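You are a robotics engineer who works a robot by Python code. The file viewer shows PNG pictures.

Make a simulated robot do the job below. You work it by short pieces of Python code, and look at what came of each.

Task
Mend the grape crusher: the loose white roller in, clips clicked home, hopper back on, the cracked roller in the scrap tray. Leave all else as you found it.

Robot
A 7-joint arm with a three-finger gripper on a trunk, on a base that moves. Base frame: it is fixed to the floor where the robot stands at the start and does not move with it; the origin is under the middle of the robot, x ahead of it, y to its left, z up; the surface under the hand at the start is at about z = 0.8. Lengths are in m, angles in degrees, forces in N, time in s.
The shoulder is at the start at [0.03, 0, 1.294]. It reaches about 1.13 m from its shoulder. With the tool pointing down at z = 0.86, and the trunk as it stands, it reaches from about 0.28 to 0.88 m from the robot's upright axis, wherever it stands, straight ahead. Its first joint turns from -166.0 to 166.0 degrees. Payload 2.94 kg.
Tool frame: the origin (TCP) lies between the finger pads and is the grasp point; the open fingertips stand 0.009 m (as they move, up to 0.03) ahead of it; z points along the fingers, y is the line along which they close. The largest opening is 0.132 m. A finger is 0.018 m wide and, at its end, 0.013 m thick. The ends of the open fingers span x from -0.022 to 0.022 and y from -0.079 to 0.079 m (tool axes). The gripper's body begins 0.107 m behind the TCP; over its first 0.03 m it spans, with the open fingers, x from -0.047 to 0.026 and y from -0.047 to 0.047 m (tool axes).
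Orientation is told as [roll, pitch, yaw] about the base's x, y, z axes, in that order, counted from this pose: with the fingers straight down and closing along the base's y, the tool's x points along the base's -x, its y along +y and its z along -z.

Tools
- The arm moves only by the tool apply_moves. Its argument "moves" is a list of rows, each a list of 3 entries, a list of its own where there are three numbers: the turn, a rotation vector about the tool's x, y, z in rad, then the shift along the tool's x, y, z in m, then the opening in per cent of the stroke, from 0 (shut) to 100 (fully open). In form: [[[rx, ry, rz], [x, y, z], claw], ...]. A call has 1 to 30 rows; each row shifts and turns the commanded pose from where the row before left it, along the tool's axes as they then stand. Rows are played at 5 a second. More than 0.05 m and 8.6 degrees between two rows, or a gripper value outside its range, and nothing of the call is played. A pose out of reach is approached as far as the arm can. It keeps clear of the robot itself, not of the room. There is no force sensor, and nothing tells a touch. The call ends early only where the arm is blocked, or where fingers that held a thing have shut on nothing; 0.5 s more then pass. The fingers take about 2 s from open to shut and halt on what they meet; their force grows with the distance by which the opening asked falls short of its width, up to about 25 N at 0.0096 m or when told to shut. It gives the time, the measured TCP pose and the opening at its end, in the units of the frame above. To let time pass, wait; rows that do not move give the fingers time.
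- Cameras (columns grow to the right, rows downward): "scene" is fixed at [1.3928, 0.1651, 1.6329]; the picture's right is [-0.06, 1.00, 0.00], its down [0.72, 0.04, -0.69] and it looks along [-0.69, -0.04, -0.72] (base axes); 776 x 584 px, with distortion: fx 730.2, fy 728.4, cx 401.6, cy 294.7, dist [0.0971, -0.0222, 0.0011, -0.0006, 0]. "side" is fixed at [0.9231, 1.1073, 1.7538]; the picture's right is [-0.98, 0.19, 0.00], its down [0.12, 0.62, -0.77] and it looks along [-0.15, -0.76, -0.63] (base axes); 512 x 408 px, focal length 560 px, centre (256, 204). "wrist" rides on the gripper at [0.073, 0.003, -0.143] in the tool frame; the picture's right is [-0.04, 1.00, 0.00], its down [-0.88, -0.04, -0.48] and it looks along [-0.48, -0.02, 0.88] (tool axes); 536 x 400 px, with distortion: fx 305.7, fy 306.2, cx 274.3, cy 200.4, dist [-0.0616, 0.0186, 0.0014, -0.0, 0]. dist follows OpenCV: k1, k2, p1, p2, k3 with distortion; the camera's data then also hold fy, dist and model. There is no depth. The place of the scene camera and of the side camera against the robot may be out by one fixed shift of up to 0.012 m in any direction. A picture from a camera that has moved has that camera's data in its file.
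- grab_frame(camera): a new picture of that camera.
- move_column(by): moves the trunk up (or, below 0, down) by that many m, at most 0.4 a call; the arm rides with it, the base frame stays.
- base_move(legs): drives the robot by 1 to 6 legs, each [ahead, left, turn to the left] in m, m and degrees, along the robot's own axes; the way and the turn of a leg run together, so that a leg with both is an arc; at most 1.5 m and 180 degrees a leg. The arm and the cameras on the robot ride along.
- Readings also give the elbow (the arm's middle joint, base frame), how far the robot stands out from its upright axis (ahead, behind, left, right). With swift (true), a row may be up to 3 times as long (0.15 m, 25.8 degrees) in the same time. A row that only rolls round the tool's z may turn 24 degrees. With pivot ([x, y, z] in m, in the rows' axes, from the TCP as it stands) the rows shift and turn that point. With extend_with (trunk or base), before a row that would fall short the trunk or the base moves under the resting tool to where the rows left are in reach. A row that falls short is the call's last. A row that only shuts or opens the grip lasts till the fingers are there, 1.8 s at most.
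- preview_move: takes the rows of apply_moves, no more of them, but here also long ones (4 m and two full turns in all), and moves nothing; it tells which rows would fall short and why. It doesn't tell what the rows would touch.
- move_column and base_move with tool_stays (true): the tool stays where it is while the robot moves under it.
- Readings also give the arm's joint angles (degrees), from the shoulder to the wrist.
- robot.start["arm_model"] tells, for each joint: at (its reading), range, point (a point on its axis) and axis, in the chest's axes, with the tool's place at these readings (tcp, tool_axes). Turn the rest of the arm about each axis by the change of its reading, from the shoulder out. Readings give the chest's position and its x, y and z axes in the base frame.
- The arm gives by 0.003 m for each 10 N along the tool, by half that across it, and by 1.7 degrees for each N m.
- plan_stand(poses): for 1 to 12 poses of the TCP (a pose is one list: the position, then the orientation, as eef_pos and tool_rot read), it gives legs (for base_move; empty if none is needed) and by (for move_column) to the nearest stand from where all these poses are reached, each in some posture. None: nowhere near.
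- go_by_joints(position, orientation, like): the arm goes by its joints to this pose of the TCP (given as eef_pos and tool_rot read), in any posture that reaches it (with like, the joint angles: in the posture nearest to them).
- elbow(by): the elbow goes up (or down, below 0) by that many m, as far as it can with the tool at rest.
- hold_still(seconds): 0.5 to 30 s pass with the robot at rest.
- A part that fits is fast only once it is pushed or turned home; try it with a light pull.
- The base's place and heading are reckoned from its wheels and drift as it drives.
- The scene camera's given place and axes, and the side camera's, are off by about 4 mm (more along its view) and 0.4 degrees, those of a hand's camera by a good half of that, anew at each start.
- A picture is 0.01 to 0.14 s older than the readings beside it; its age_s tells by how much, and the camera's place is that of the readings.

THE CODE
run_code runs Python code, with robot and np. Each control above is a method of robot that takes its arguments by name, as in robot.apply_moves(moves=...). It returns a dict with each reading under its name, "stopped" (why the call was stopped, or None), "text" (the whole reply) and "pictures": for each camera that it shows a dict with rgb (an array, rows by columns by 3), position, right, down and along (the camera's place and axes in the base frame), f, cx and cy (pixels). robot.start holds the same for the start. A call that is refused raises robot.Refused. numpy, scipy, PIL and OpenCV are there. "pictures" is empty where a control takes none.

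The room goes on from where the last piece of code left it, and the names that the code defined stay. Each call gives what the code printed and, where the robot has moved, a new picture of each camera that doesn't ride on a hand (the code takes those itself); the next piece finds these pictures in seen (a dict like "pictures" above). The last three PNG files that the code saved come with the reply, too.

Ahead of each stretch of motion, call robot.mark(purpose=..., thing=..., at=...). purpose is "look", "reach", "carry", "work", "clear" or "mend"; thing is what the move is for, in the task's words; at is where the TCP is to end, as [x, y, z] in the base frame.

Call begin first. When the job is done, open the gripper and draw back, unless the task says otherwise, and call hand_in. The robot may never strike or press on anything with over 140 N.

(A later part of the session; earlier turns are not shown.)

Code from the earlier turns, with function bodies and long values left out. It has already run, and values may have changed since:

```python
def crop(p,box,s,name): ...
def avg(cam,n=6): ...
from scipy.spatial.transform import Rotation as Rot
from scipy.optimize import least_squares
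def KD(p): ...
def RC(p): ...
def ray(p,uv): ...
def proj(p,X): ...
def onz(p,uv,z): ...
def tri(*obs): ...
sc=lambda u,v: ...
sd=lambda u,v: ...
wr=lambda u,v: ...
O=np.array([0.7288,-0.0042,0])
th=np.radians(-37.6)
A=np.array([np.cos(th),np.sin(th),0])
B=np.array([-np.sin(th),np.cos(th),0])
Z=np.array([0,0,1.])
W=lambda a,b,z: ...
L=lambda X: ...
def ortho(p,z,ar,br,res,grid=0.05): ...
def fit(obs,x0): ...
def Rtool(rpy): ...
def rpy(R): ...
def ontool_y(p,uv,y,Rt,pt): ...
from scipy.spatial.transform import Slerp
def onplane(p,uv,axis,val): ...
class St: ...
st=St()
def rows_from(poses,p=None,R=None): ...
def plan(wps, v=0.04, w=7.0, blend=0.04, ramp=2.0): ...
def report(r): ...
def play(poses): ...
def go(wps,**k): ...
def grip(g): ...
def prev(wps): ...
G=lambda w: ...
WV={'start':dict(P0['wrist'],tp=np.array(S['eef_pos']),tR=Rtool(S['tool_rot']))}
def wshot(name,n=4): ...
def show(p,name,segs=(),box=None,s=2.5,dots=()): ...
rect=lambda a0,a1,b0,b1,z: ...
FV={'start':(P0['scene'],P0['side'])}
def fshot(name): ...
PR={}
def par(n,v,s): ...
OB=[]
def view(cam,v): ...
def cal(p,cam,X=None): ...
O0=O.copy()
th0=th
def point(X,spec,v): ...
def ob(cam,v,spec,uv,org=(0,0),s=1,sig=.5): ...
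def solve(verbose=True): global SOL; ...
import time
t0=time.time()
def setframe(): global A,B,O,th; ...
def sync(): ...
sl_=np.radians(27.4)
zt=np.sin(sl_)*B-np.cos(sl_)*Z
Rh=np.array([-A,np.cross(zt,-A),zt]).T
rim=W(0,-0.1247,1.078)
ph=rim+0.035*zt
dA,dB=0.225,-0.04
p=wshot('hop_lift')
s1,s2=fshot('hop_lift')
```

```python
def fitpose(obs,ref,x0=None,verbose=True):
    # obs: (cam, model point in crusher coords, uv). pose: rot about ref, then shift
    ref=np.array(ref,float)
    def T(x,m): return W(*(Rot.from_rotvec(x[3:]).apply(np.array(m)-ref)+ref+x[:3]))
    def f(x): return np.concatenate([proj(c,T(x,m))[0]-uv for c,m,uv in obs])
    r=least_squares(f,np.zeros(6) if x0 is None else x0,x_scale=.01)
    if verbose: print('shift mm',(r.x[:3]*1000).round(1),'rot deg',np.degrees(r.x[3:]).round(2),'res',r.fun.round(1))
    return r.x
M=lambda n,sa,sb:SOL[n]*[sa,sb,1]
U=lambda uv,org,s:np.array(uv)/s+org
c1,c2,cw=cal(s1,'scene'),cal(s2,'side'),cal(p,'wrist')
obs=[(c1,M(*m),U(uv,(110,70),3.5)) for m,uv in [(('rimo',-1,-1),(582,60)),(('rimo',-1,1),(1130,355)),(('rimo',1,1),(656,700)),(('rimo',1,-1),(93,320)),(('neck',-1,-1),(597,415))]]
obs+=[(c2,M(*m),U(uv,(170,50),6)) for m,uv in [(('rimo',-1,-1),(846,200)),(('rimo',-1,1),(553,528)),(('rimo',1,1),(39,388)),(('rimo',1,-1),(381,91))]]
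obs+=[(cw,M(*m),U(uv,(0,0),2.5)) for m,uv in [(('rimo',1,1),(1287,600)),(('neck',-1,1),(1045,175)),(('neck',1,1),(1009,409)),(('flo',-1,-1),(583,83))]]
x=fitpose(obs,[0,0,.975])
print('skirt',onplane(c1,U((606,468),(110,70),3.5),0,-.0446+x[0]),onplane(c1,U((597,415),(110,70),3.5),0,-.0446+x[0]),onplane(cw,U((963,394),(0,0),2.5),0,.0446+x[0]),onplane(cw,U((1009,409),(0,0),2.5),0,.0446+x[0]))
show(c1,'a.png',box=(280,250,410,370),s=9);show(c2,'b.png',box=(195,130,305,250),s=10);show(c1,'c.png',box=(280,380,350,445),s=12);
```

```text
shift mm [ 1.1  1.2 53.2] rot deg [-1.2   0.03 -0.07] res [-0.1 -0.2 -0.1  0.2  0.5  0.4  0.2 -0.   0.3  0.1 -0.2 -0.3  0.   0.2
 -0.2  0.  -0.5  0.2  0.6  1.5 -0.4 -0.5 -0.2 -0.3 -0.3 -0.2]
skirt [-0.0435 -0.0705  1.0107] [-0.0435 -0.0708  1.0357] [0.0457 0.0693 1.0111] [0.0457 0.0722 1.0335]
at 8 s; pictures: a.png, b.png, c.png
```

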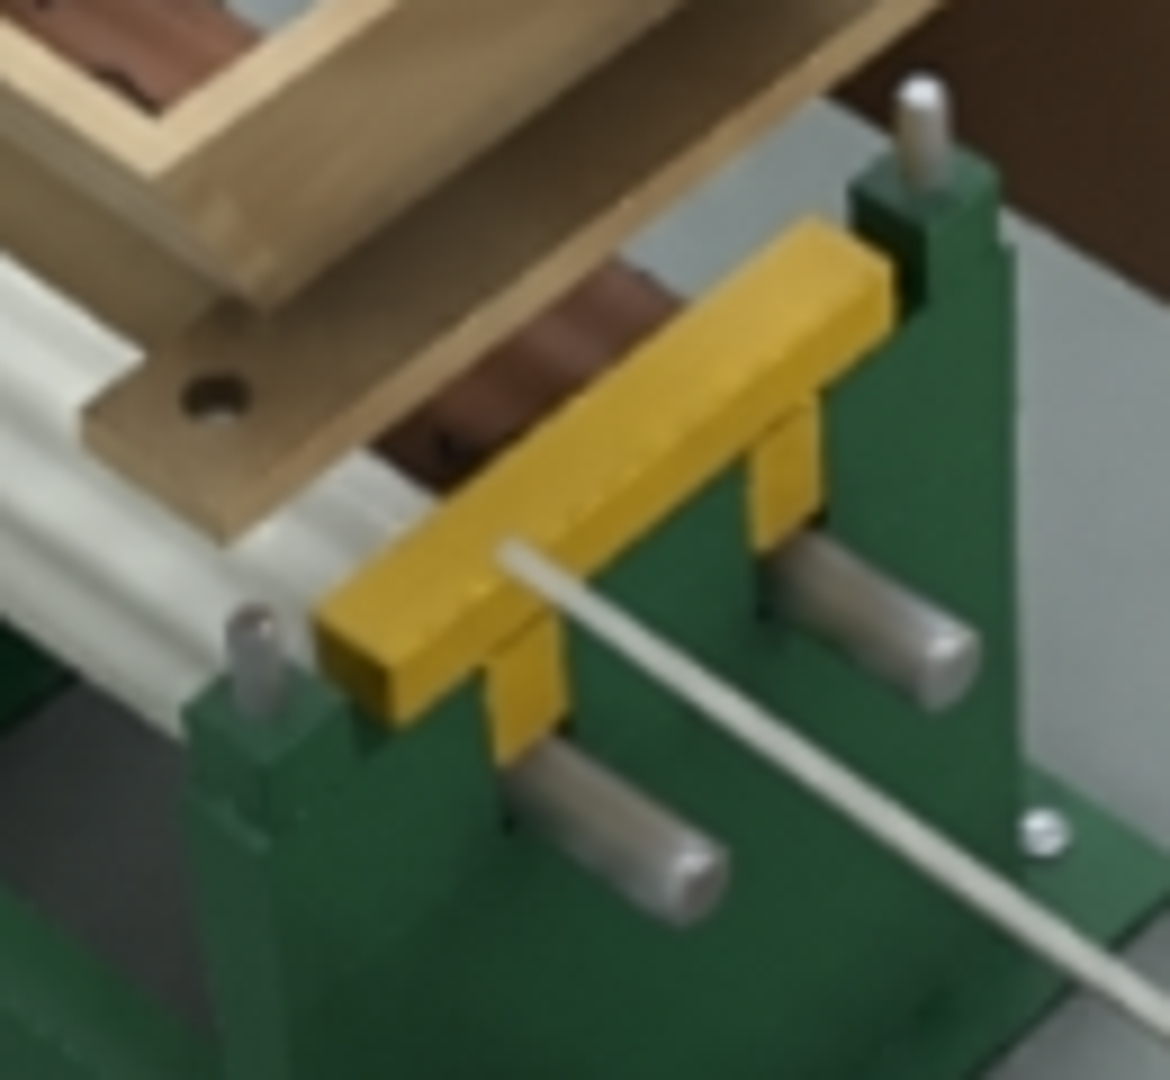

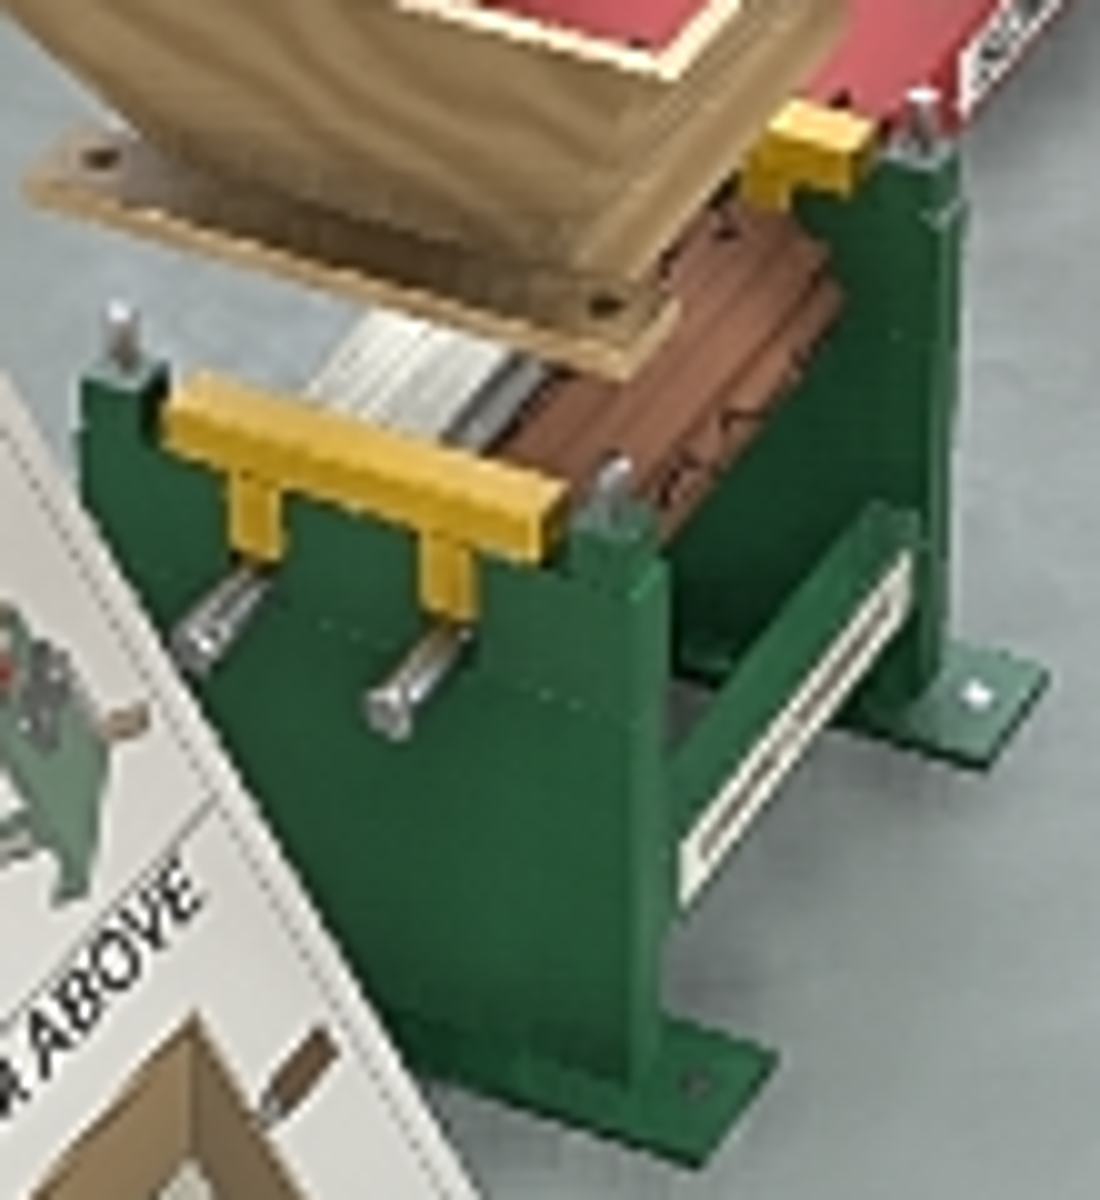

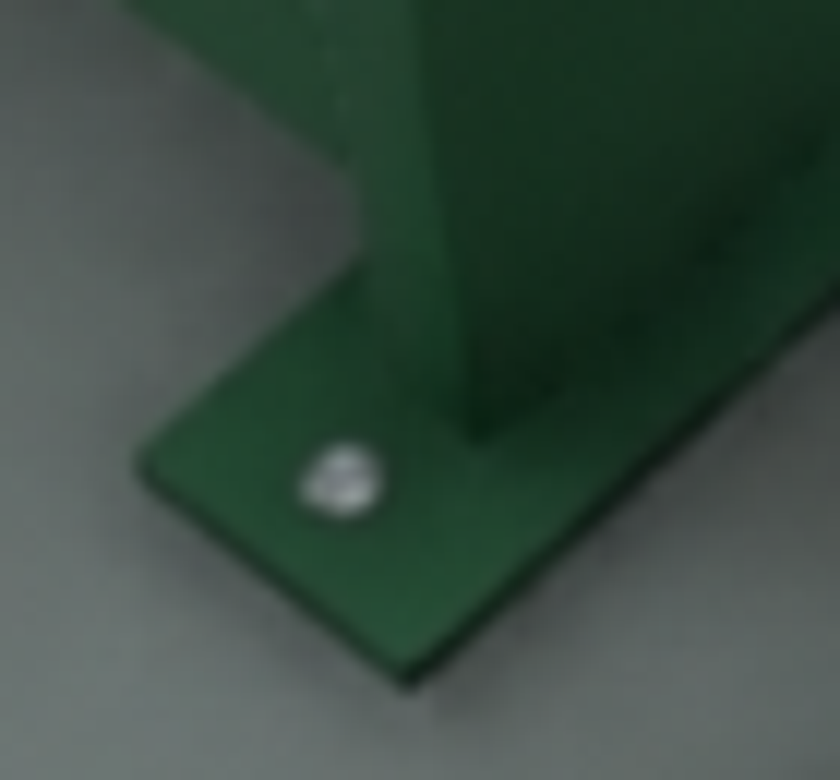

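```python
def rotabout(p,R,axis,deg,c):
    Q=Rot.from_rotvec(np.array(axis)*np.radians(deg)).as_matrix(); return c+Q@(p-c),Q@R
hop_lift=(np.array(st.last['eef_pos']),Rtool(st.last['tool_rot']),x.copy())
sync()
p1,R1=rotabout(st.p,st.R,A,1.2,W(0,0,1.028))
pa=p1+dA*A+dB*B; pd=pa-0.207*Z
robot.mark(purpose='carry',thing='hopper',at=(pd-0.005*Z).tolist())
r=go([(pa,R1,0),(pd,R1,0)],v=0.035,blend=0.06,ramp=3)
p=wshot('hop_low'); show(cal(p,'wrist'),'a.png');
s1,s2=fshot('hop_low')
dz=r['eef_pos'][2]-pa[2]+0.0532
print(dz)
show(cal(s1,'scene'),'b.png',[rect(dA-.1039,dA+.1039,dB-.1279,dB+.1279,1.0782+dz)],box=(0,200,420,584),s=3);
```

```text
t 11.7 stopped None pos [0.8132, -0.2636, 0.8964] L [ 0.225  -0.1476  0.8964] rot [28.3, 0.1, -37.6] open 0.0053
   err(mm,L) [0.8 1.9 1.2] roterr [-0.1   0.   -0.22] q [27.5, 67.9, 16.5, 43.4, 36.3, 52.5, -12.5] chest [0.0097, -0.0033, 1.2934]
scene diff 0.8018406063173751
side diff 0.8917882582720589
-0.15262305449255179
at 12 s; pictures: scene, side, a.png, b.png
```

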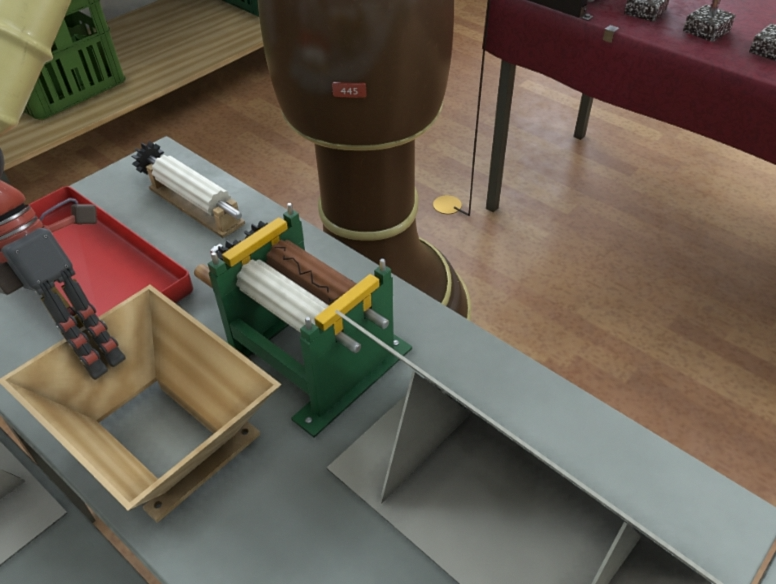

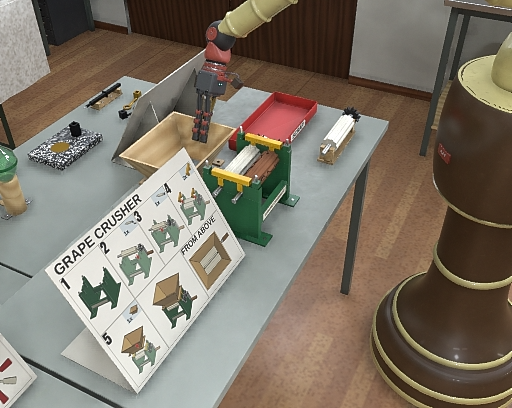

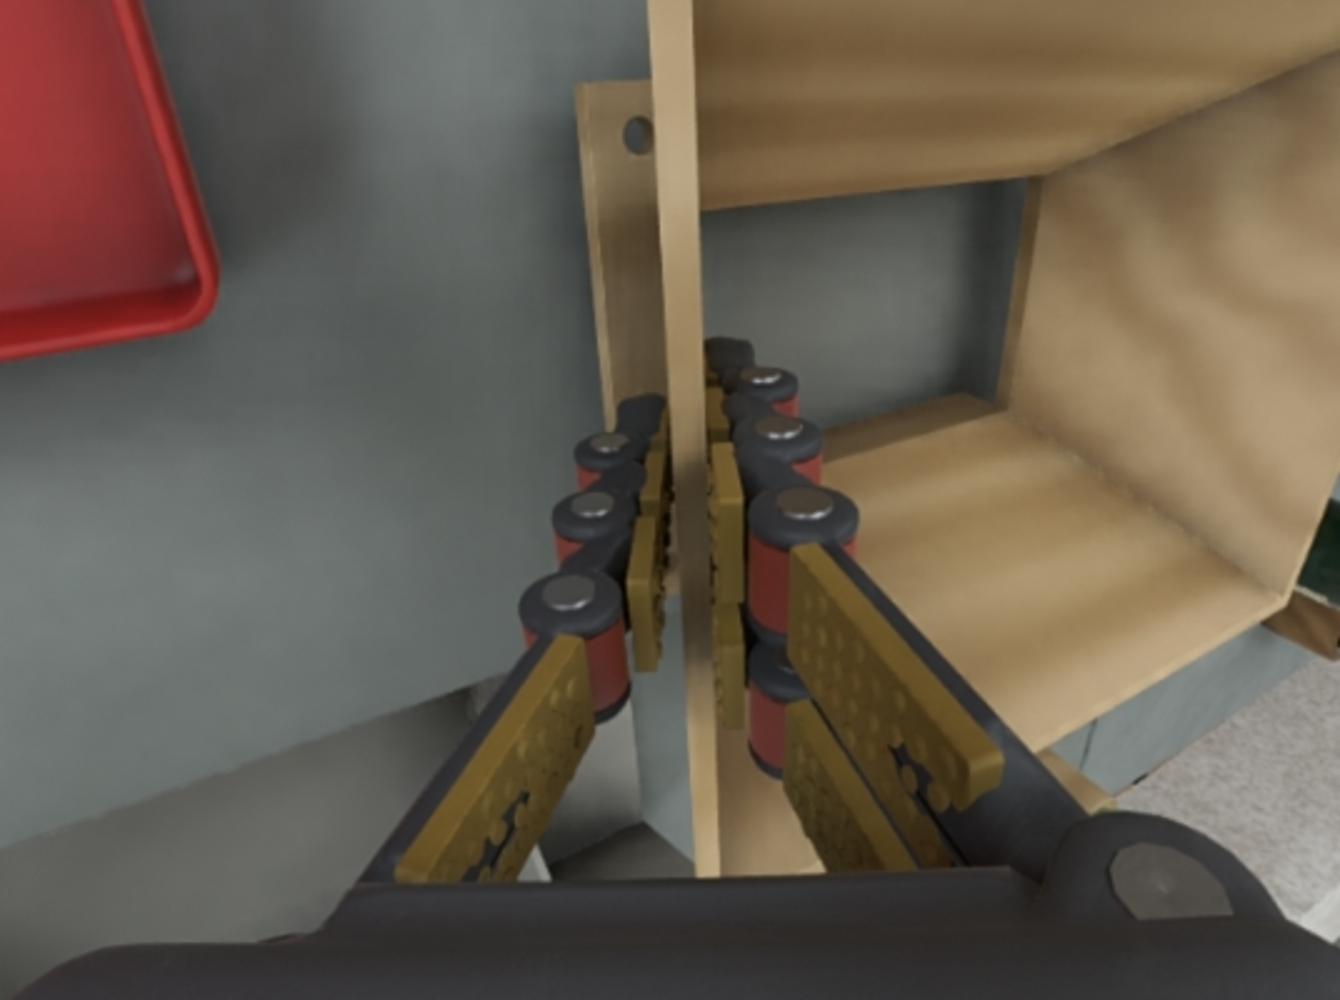

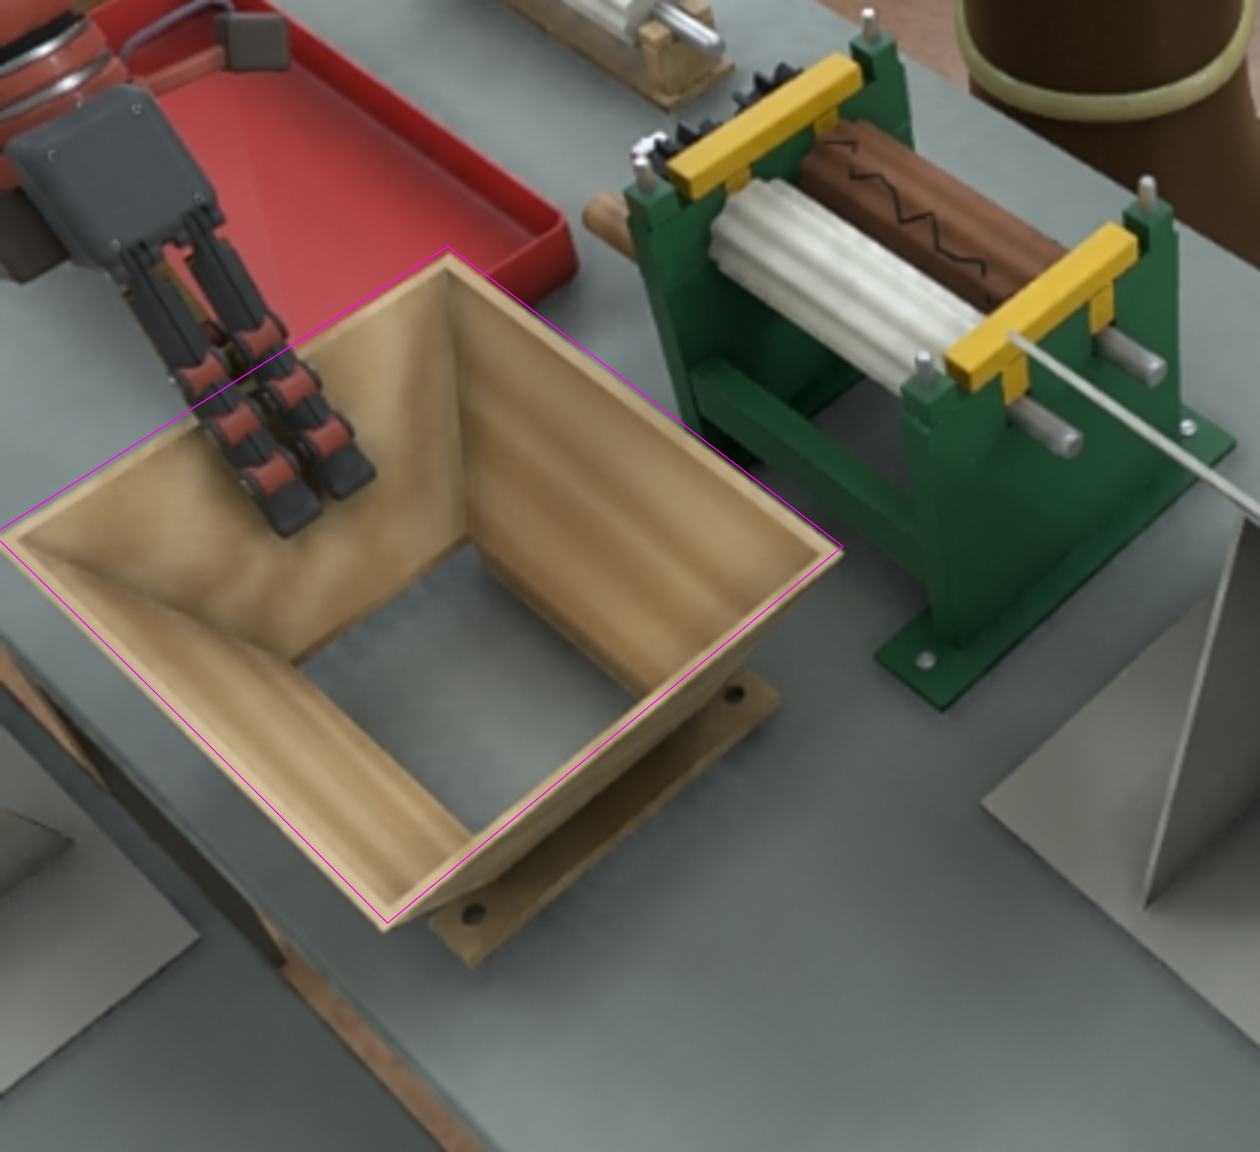

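```python
r=go([(pd-0.0065*Z,R1,0)],v=0.005,ramp=1)
p=wshot('hop_down'); show(cal(p,'wrist'),'a.png');
hop_down=(np.array(st.last['eef_pos']),Rtool(st.last['tool_rot']))
s1,s2=fshot('hop_down')
c1,c2=cal(s1,'scene'),cal(s2,'side')
for n,a,b in [('a-in',(812,216),(567,483)),('a-out',(893,266),(541,519)),('a+out',(390,667),(163,408)),('a+in',(315,617),(186,374)),('a-outbot',(893,322),(541,562)),('a+outbot',(397,727),(166,447)),('leg- bot',(822,510),(470,625)),('leg- bot2',(755,555),(423,610)),('leg+ bot',(568,712),(278,565)),('leg+ bot2',(498,768),(232,550))]:
    X,e=tri((c1,U(a,(280,250),9)),(c2,U(b,(195,130),10))); print(n,L(X),e)
show(c1,'b.png',box=(185,190,315,310),s=9);show(c2,'c.png',box=(195,120,305,220),s=10);
```

```text
t 12.5 stopped None pos [0.8109, -0.2641, 0.8936] L [ 0.2234 -0.1494  0.8936] rot [28.7, 0.2, -37.8] open 0.0053
   err(mm,L) [-0.7  0.1  4.9] roterr [-0.5 -0.   0. ] q [27.6, 68.5, 16.4, 43.0, 36.6, 52.6, -12.8] chest [0.0082, -0.0029, 1.2937]
scene diff 0.8015640446264651
side diff 0.8898606643178104
a-in [-0.0493  0.0776  0.9721] [0.0004 0.0004]
a-out [-0.05    0.0923  0.9715] [0.0007 0.0007]
a+out [0.0497 0.0927 0.9715] [0.0001 0.0001]
a+in [0.0507 0.0799 0.9729] [0.0002 0.0002]
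a-outbot [-0.05    0.0921  0.9594] [0.0003 0.0003]
a+outbot [0.0498 0.0926 0.9597] [0.0002 0.0002]
leg- bot [-0.032   0.0939  0.9359] [0.0002 0.0002]
leg- bot2 [-0.0192  0.0929  0.9356] [0.0003 0.0003]
leg+ bot [0.0196 0.0935 0.936 ] [0.0003 0.0003]
leg+ bot2 [0.0327 0.0927 0.9353] [0.0002 0.0002]
at 13 s; pictures: scene, side, a.png, b.png, c.png
```

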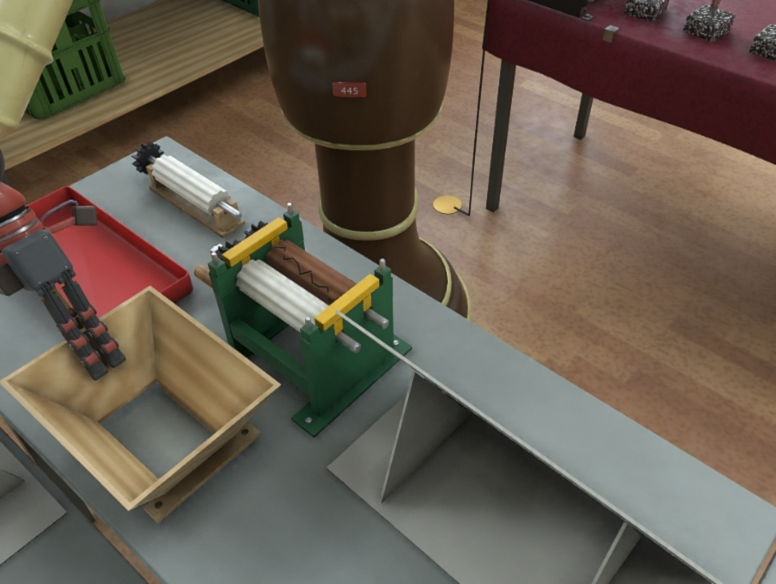

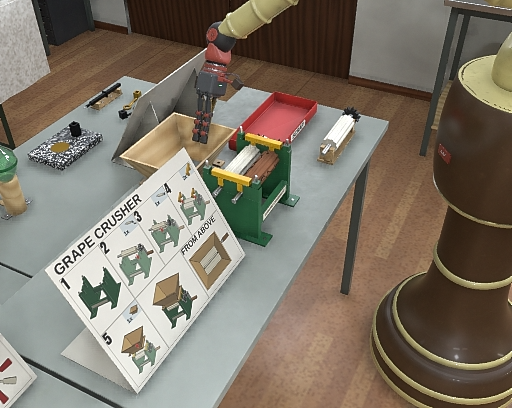

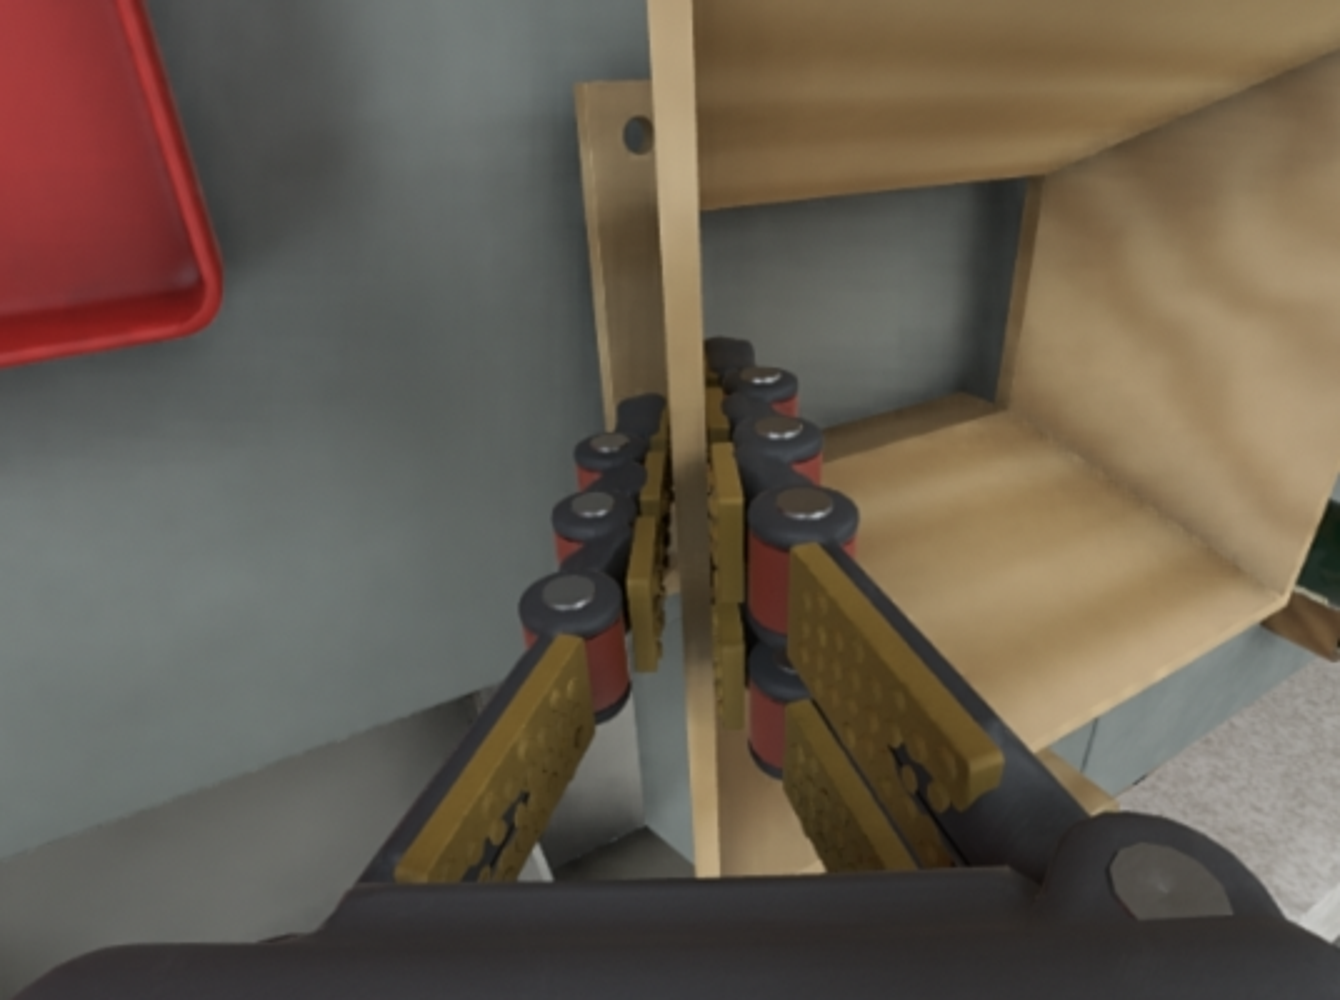

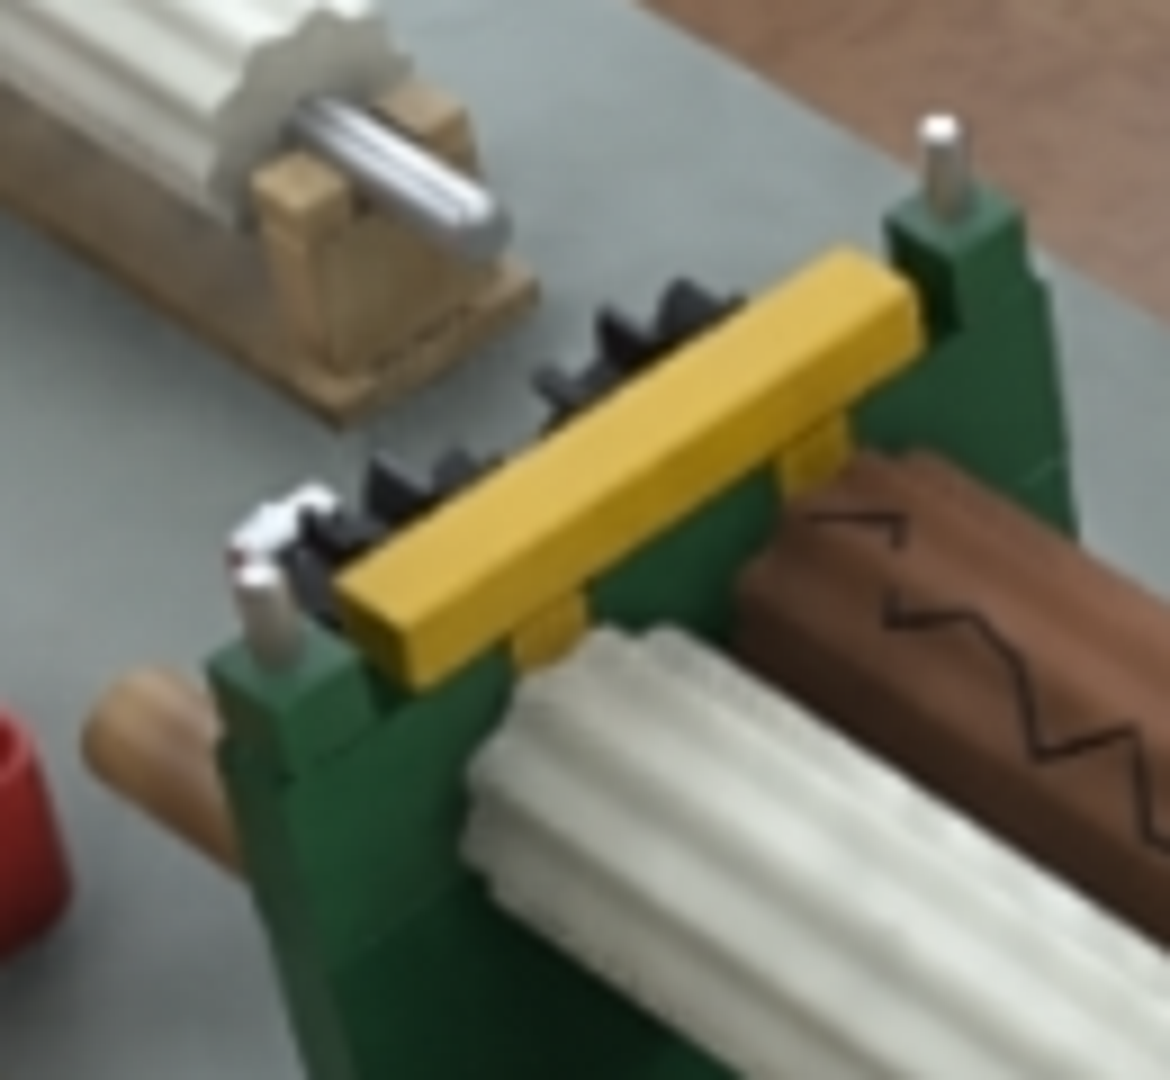

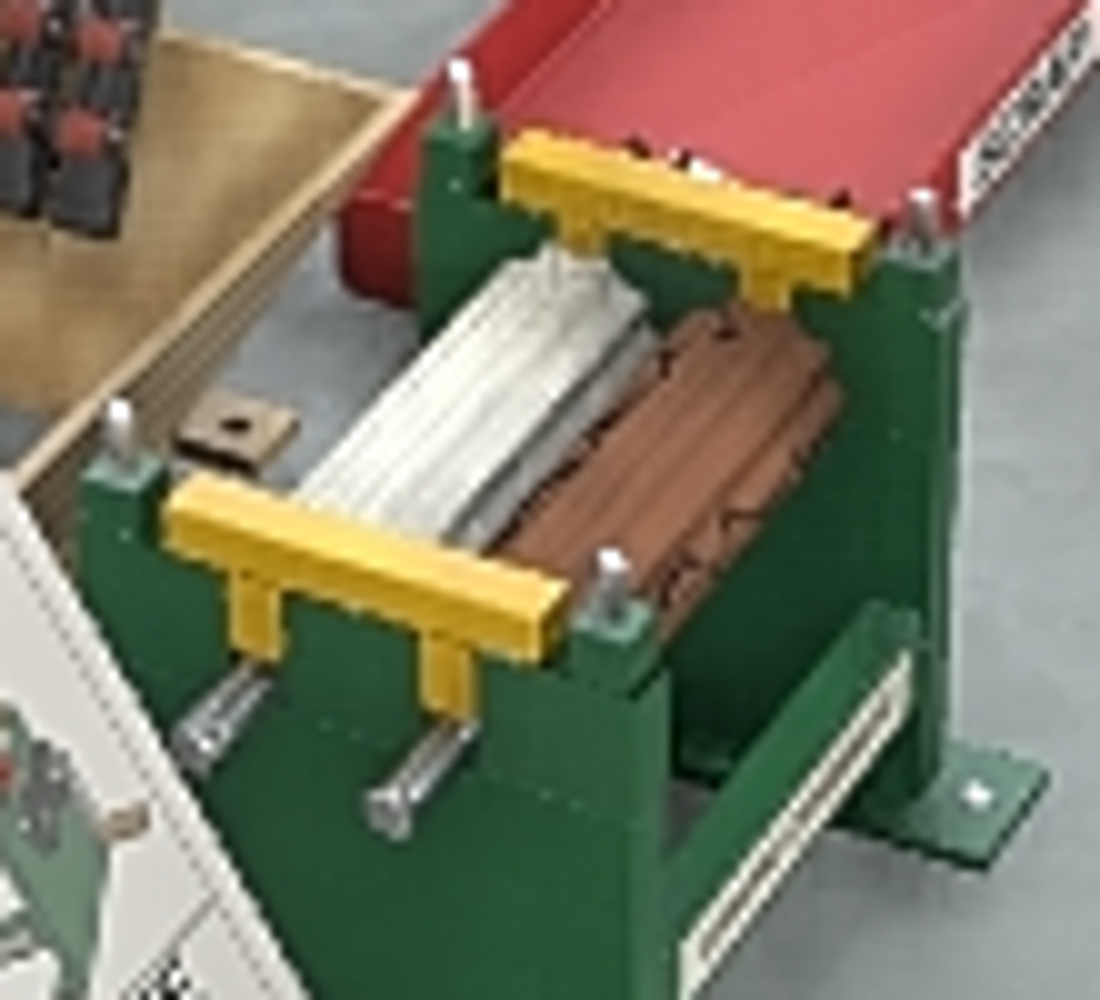

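```python
Rc=np.array([-A,B,-Z]).T
robot.mark(purpose='clear',thing='hopper',at=(st.p-0.09*st.R[:,2]).tolist())
r=grip(G(0.03))
p=wshot('hop_rel'); hop_rel=(np.array(st.last['eef_pos']),Rtool(st.last['tool_rot'])); fshot('hop_rel')
sync()
robot.mark(purpose='reach',thing='gear-side clip',at=W(0,-0.085,0.9905).tolist())
r=go([(st.p-0.10*st.R[:,2],st.R,G(.03)),(W(0.10,-0.13,1.06),Slerp([0,1],Rot.from_matrix([st.R,Rc]))(.6).as_matrix(),G(.03)),(W(0,-0.085,1.06),Rc,G(.03)),(W(0,-0.085,1.025),Rc,G(.03))],v=0.04,blend=0.025)
p=wshot('c1_pre')
def boxsegs(a0,a1,b0,b1,z0,z1,T=W):
    r=lambda z:[T(a0,b0,z),T(a1,b0,z),T(a1,b1,z),T(a0,b1,z),T(a0,b0,z)]
    return [r(z0),r(z1)]+[[u,v] for u,v in zip(r(z0)[:4],r(z1)[:4])]
def clipsegs(b,T=W,t=.0072): return boxsegs(-.05,.05,b-t,b+t,.9595,.9718,T)+boxsegs(-.0323,-.0195,b-t,b+t,.9355,.9595,T)+boxsegs(.0195,.0323,b-t,b+t,.9355,.9595,T)
show(cal(p,'wrist'),'a.png',clipsegs(-.0852)+clipsegs(.0852)); show(p,'b.png',box=(150,30,400,280),s=5); fshot('c1_pre');
```

```text
t 13.5 stopped None pos [0.8114, -0.2635, 0.8893] L [ 0.2235 -0.1486  0.8893] rot [28.4, 0.3, -37.6] open 0.0301
   err(mm,L) [-0.7  0.9  0.6] roterr [-0.2   0.18 -0.13] q [27.5, 68.7, 16.3, 42.8, 36.5, 52.5, -12.6] chest [0.0082, -0.0028, 1.2936]
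scene diff 0.8016640775784964
side diff 0.8921807981004902
t 17.1 stopped None pos [0.6742, -0.0767, 1.0242] L [ 0.0007 -0.0846  1.0242] rot [0.3, 0.0, -38.0] open 0.0301
   err(mm,L) [ 0.7  0.4 -0.8] roterr [-0.3  -0.    0.34] q [7.0, 31.5, 26.1, 79.2, 0.5, 42.7, 30.7] chest [0.0076, -0.0002, 1.2922]
scene diff 0.8032506296191687
side diff 0.8925158930759803
at 17 s; pictures: scene, side, a.png, b.png
```

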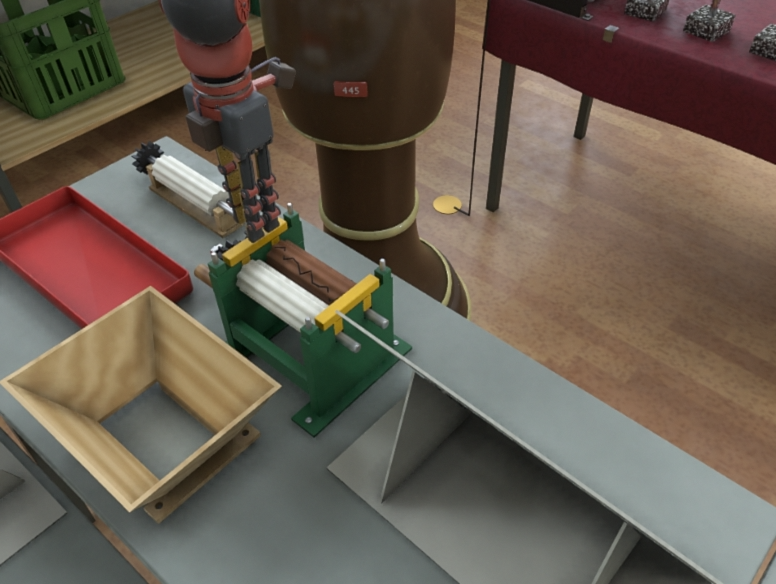

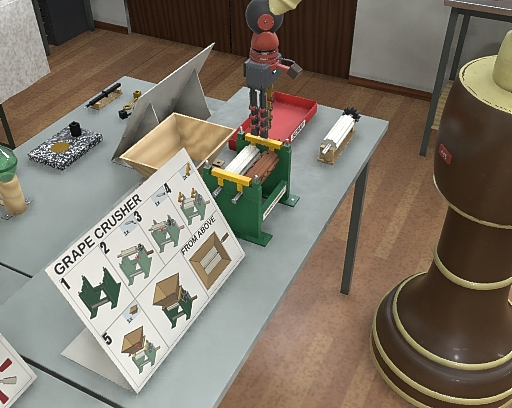

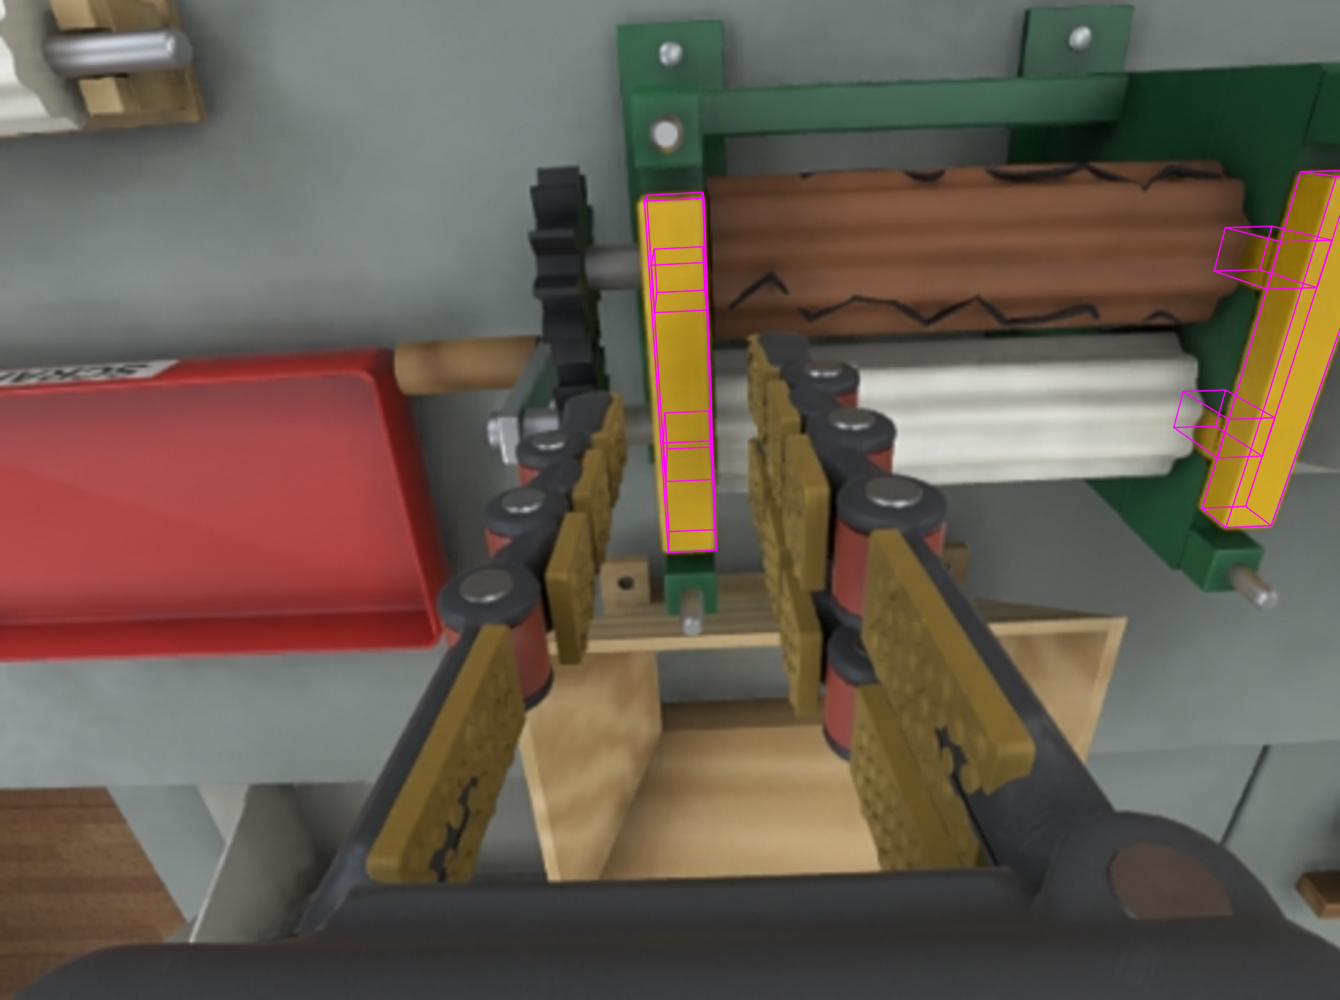

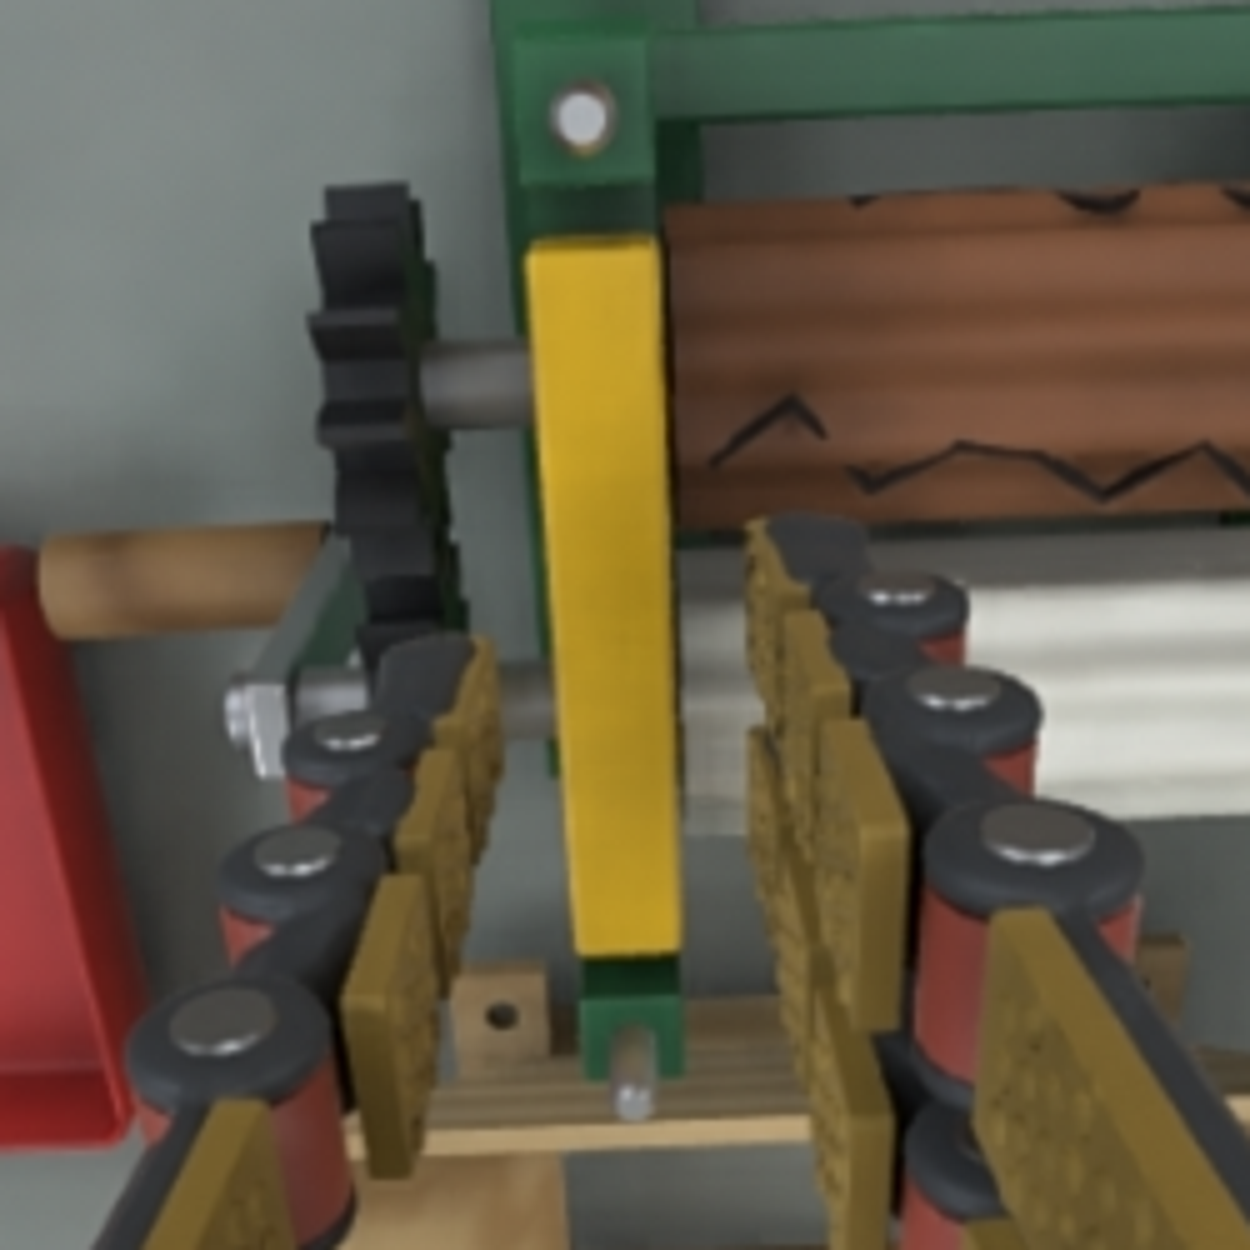

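```python
par('clip',[.05,.0928,.9718],.01); par('clipi',[.05,.0776,.9718],.01)
for spec,uv in [(('pin',-1,-1),(580,118)),(('pin',1,-1),(634,1104)),(('clip',-1,-1),(527,254)),(('clipi',-1,-1),(658,249)),(('clip',1,-1),(578,956)),(('clipi',1,-1),(680,952))]: ob('wrist','c1_pre',('c',)+spec,uv,(150,30),5)
for spec,uv in [(('pin',1,1),(1269,598)),(('screw',-1,-1),(670,53)),(('screw',-1,1),(1080,38)),(('footo',-1,-1),(618,25)),(('footi',-1,-1),(722,21)),(('footi',-1,1),(1029,8)),(('footo',-1,1),(1134,5)),(('clip',1,1),(1273,525)),(('clipi',1,1),(1225,527)),(('clipi',-1,1),(1334,176))]: ob('wrist','c1_pre',('c',)+spec,uv,(0,0),2.5,.7)
for spec,uv in [(('clipi',-1,1),(812,216)),(('clip',-1,1),(893,266)),(('clip',1,1),(390,667)),(('clipi',1,1),(315,617))]: ob('scene','start',('c',)+spec,uv,(280,250),9)
for spec,uv in [(('clip',-1,-1),(846,244)),(('clipi',-1,-1),(916,288)),(('clipi',1,-1),(405,632)),(('clip',1,-1),(332,581)),(('pin',-1,-1),(940,127))]: ob('scene','start',('c',)+spec,uv,(185,190),9)
par('tip_c1_pre',[.028],.005)
for j,(a,b) in enumerate([((222,1020),(1037,832)),((297,851),(955,688)),((349,731),(897,588))]):
    ob('wrist','c1_pre',('k',0,1,j),a,(150,30),5); ob('wrist','c1_pre',('k',1,1,j),b,(150,30),5)
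solve(); setframe(); Rc=np.array([-A,B,-Z]).T
sync()
zc=SOL['clip'][2]-0.0095+0.028
pc1=W(0,-SOL['pin'][1],zc); print(zc)
r=go([(pc1,Rc,G(.028))],v=0.015)
p=wshot('c1_in'); show(cal(p,'wrist'),'a.png',clipsegs(-.0852,t=.0076),box=(150,30,400,280),s=5)
s1,s2=fshot('c1_in'); show(s1,'b.png',box=(185,190,315,310),s=9);show(s2,'c.png',box=(225,110,305,180),s=12);
```

```text
scene_p [-0.0058 -0.0021  0.007 ] +- [0.0012 0.0013 0.0022]
scene_r [-0.0046 -0.      0.0037] +- [0.0014 0.0013 0.0011]
side_p [ 0.0053 -0.0028  0.0088] +- [0.0039 0.0037 0.0038]
side_r [-0.0023 -0.0024  0.0016] +- [0.0028 0.0028 0.0019]
wrist_p [-0.0009  0.0005  0.0016] +- [0.0002 0.0004 0.0005]
wrist_r [-0.0005 -0.0009 -0.0008] +- [0.0011 0.0013 0.0012]
cr [-0.0038 -0.0057 -0.0011] +- [0.0003 0.0003 0.0014]
kz [-0.0803 -0.0545 -0.0288] +- [0.0007 0.0007 0.0007]
ky [0.0139 0.0133 0.0127] +- [0.0002 0.0002 0.0002]
kx [0.0105 0.013 ] +- [0.0003 0.0001]
tip_start [0.009] +- [0.0005]
tip_hop_pre [0.0283] +- [0.0005]
pad [ 0.009   0.0002 -0.0005] +- [0.0005 0.0003 0.0006]
rimo [0.1036 0.1276 1.0788] +- [0.0004 0.0004 0.0006]
rimi [0.0975 0.1212 1.0779] +- [0.0004 0.0004 0.0007]
neck [0.0443 0.071  0.9823] +- [0.0005 0.0013 0.0014]
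pin [0.0651 0.0852 0.9893] +- [0.0003 0.0003 0.0007]
flo [0.0776 0.0987 0.9807] +- [0.0003 0.0004 0.0008]
shaft [0.0258 0.1227 0.9293] +- [0.0005 0.0007 0.0011]
screw [0.0882 0.0851 0.807 ] +- [0.0004 0.0004 0.0011]
footo [0.0994 0.1064 0.8043] +- [0.0004 0.0004 0.0011]
footi [0.0994 0.0634 0.8044] +- [0.0004 0.0004 0.0012]
gear0 [ 0.3354 -0.3498  0.8449] +- [0.0014 0.0015 0.0029]
clip [0.0497 0.0928 0.9727] +- [0.0002 0.0003 0.0007]
clipi [0.0496 0.0774 0.9725] +- [0.0002 0.0003 0.0007]
tip_c1_pre [0.0295] +- [0.0006]
rms 0.6131346250084849
  out ('wrist', 'hop_pre', ('k', 1, 1, 2)) [-0.1142 -1.2619]
0.9911570878145586
t 18.5 stopped None pos [0.6717, -0.0763, 0.991] L [-0.0017 -0.0851  0.991 ] rot [-0.4, 0.0, -37.5] open 0.0266
   err(mm,L) [-1.7  0.1 -0.2] roterr [ 0.4  -0.   -0.16] q [6.8, 34.0, 27.2, 78.4, -0.4, 40.3, 31.0] chest [0.0078, -0.0002, 1.2922]
scene diff 0.8034595219601751
side diff 0.8928701363357843
at 19 s; pictures: scene, side, a.png, b.png, c.png
```

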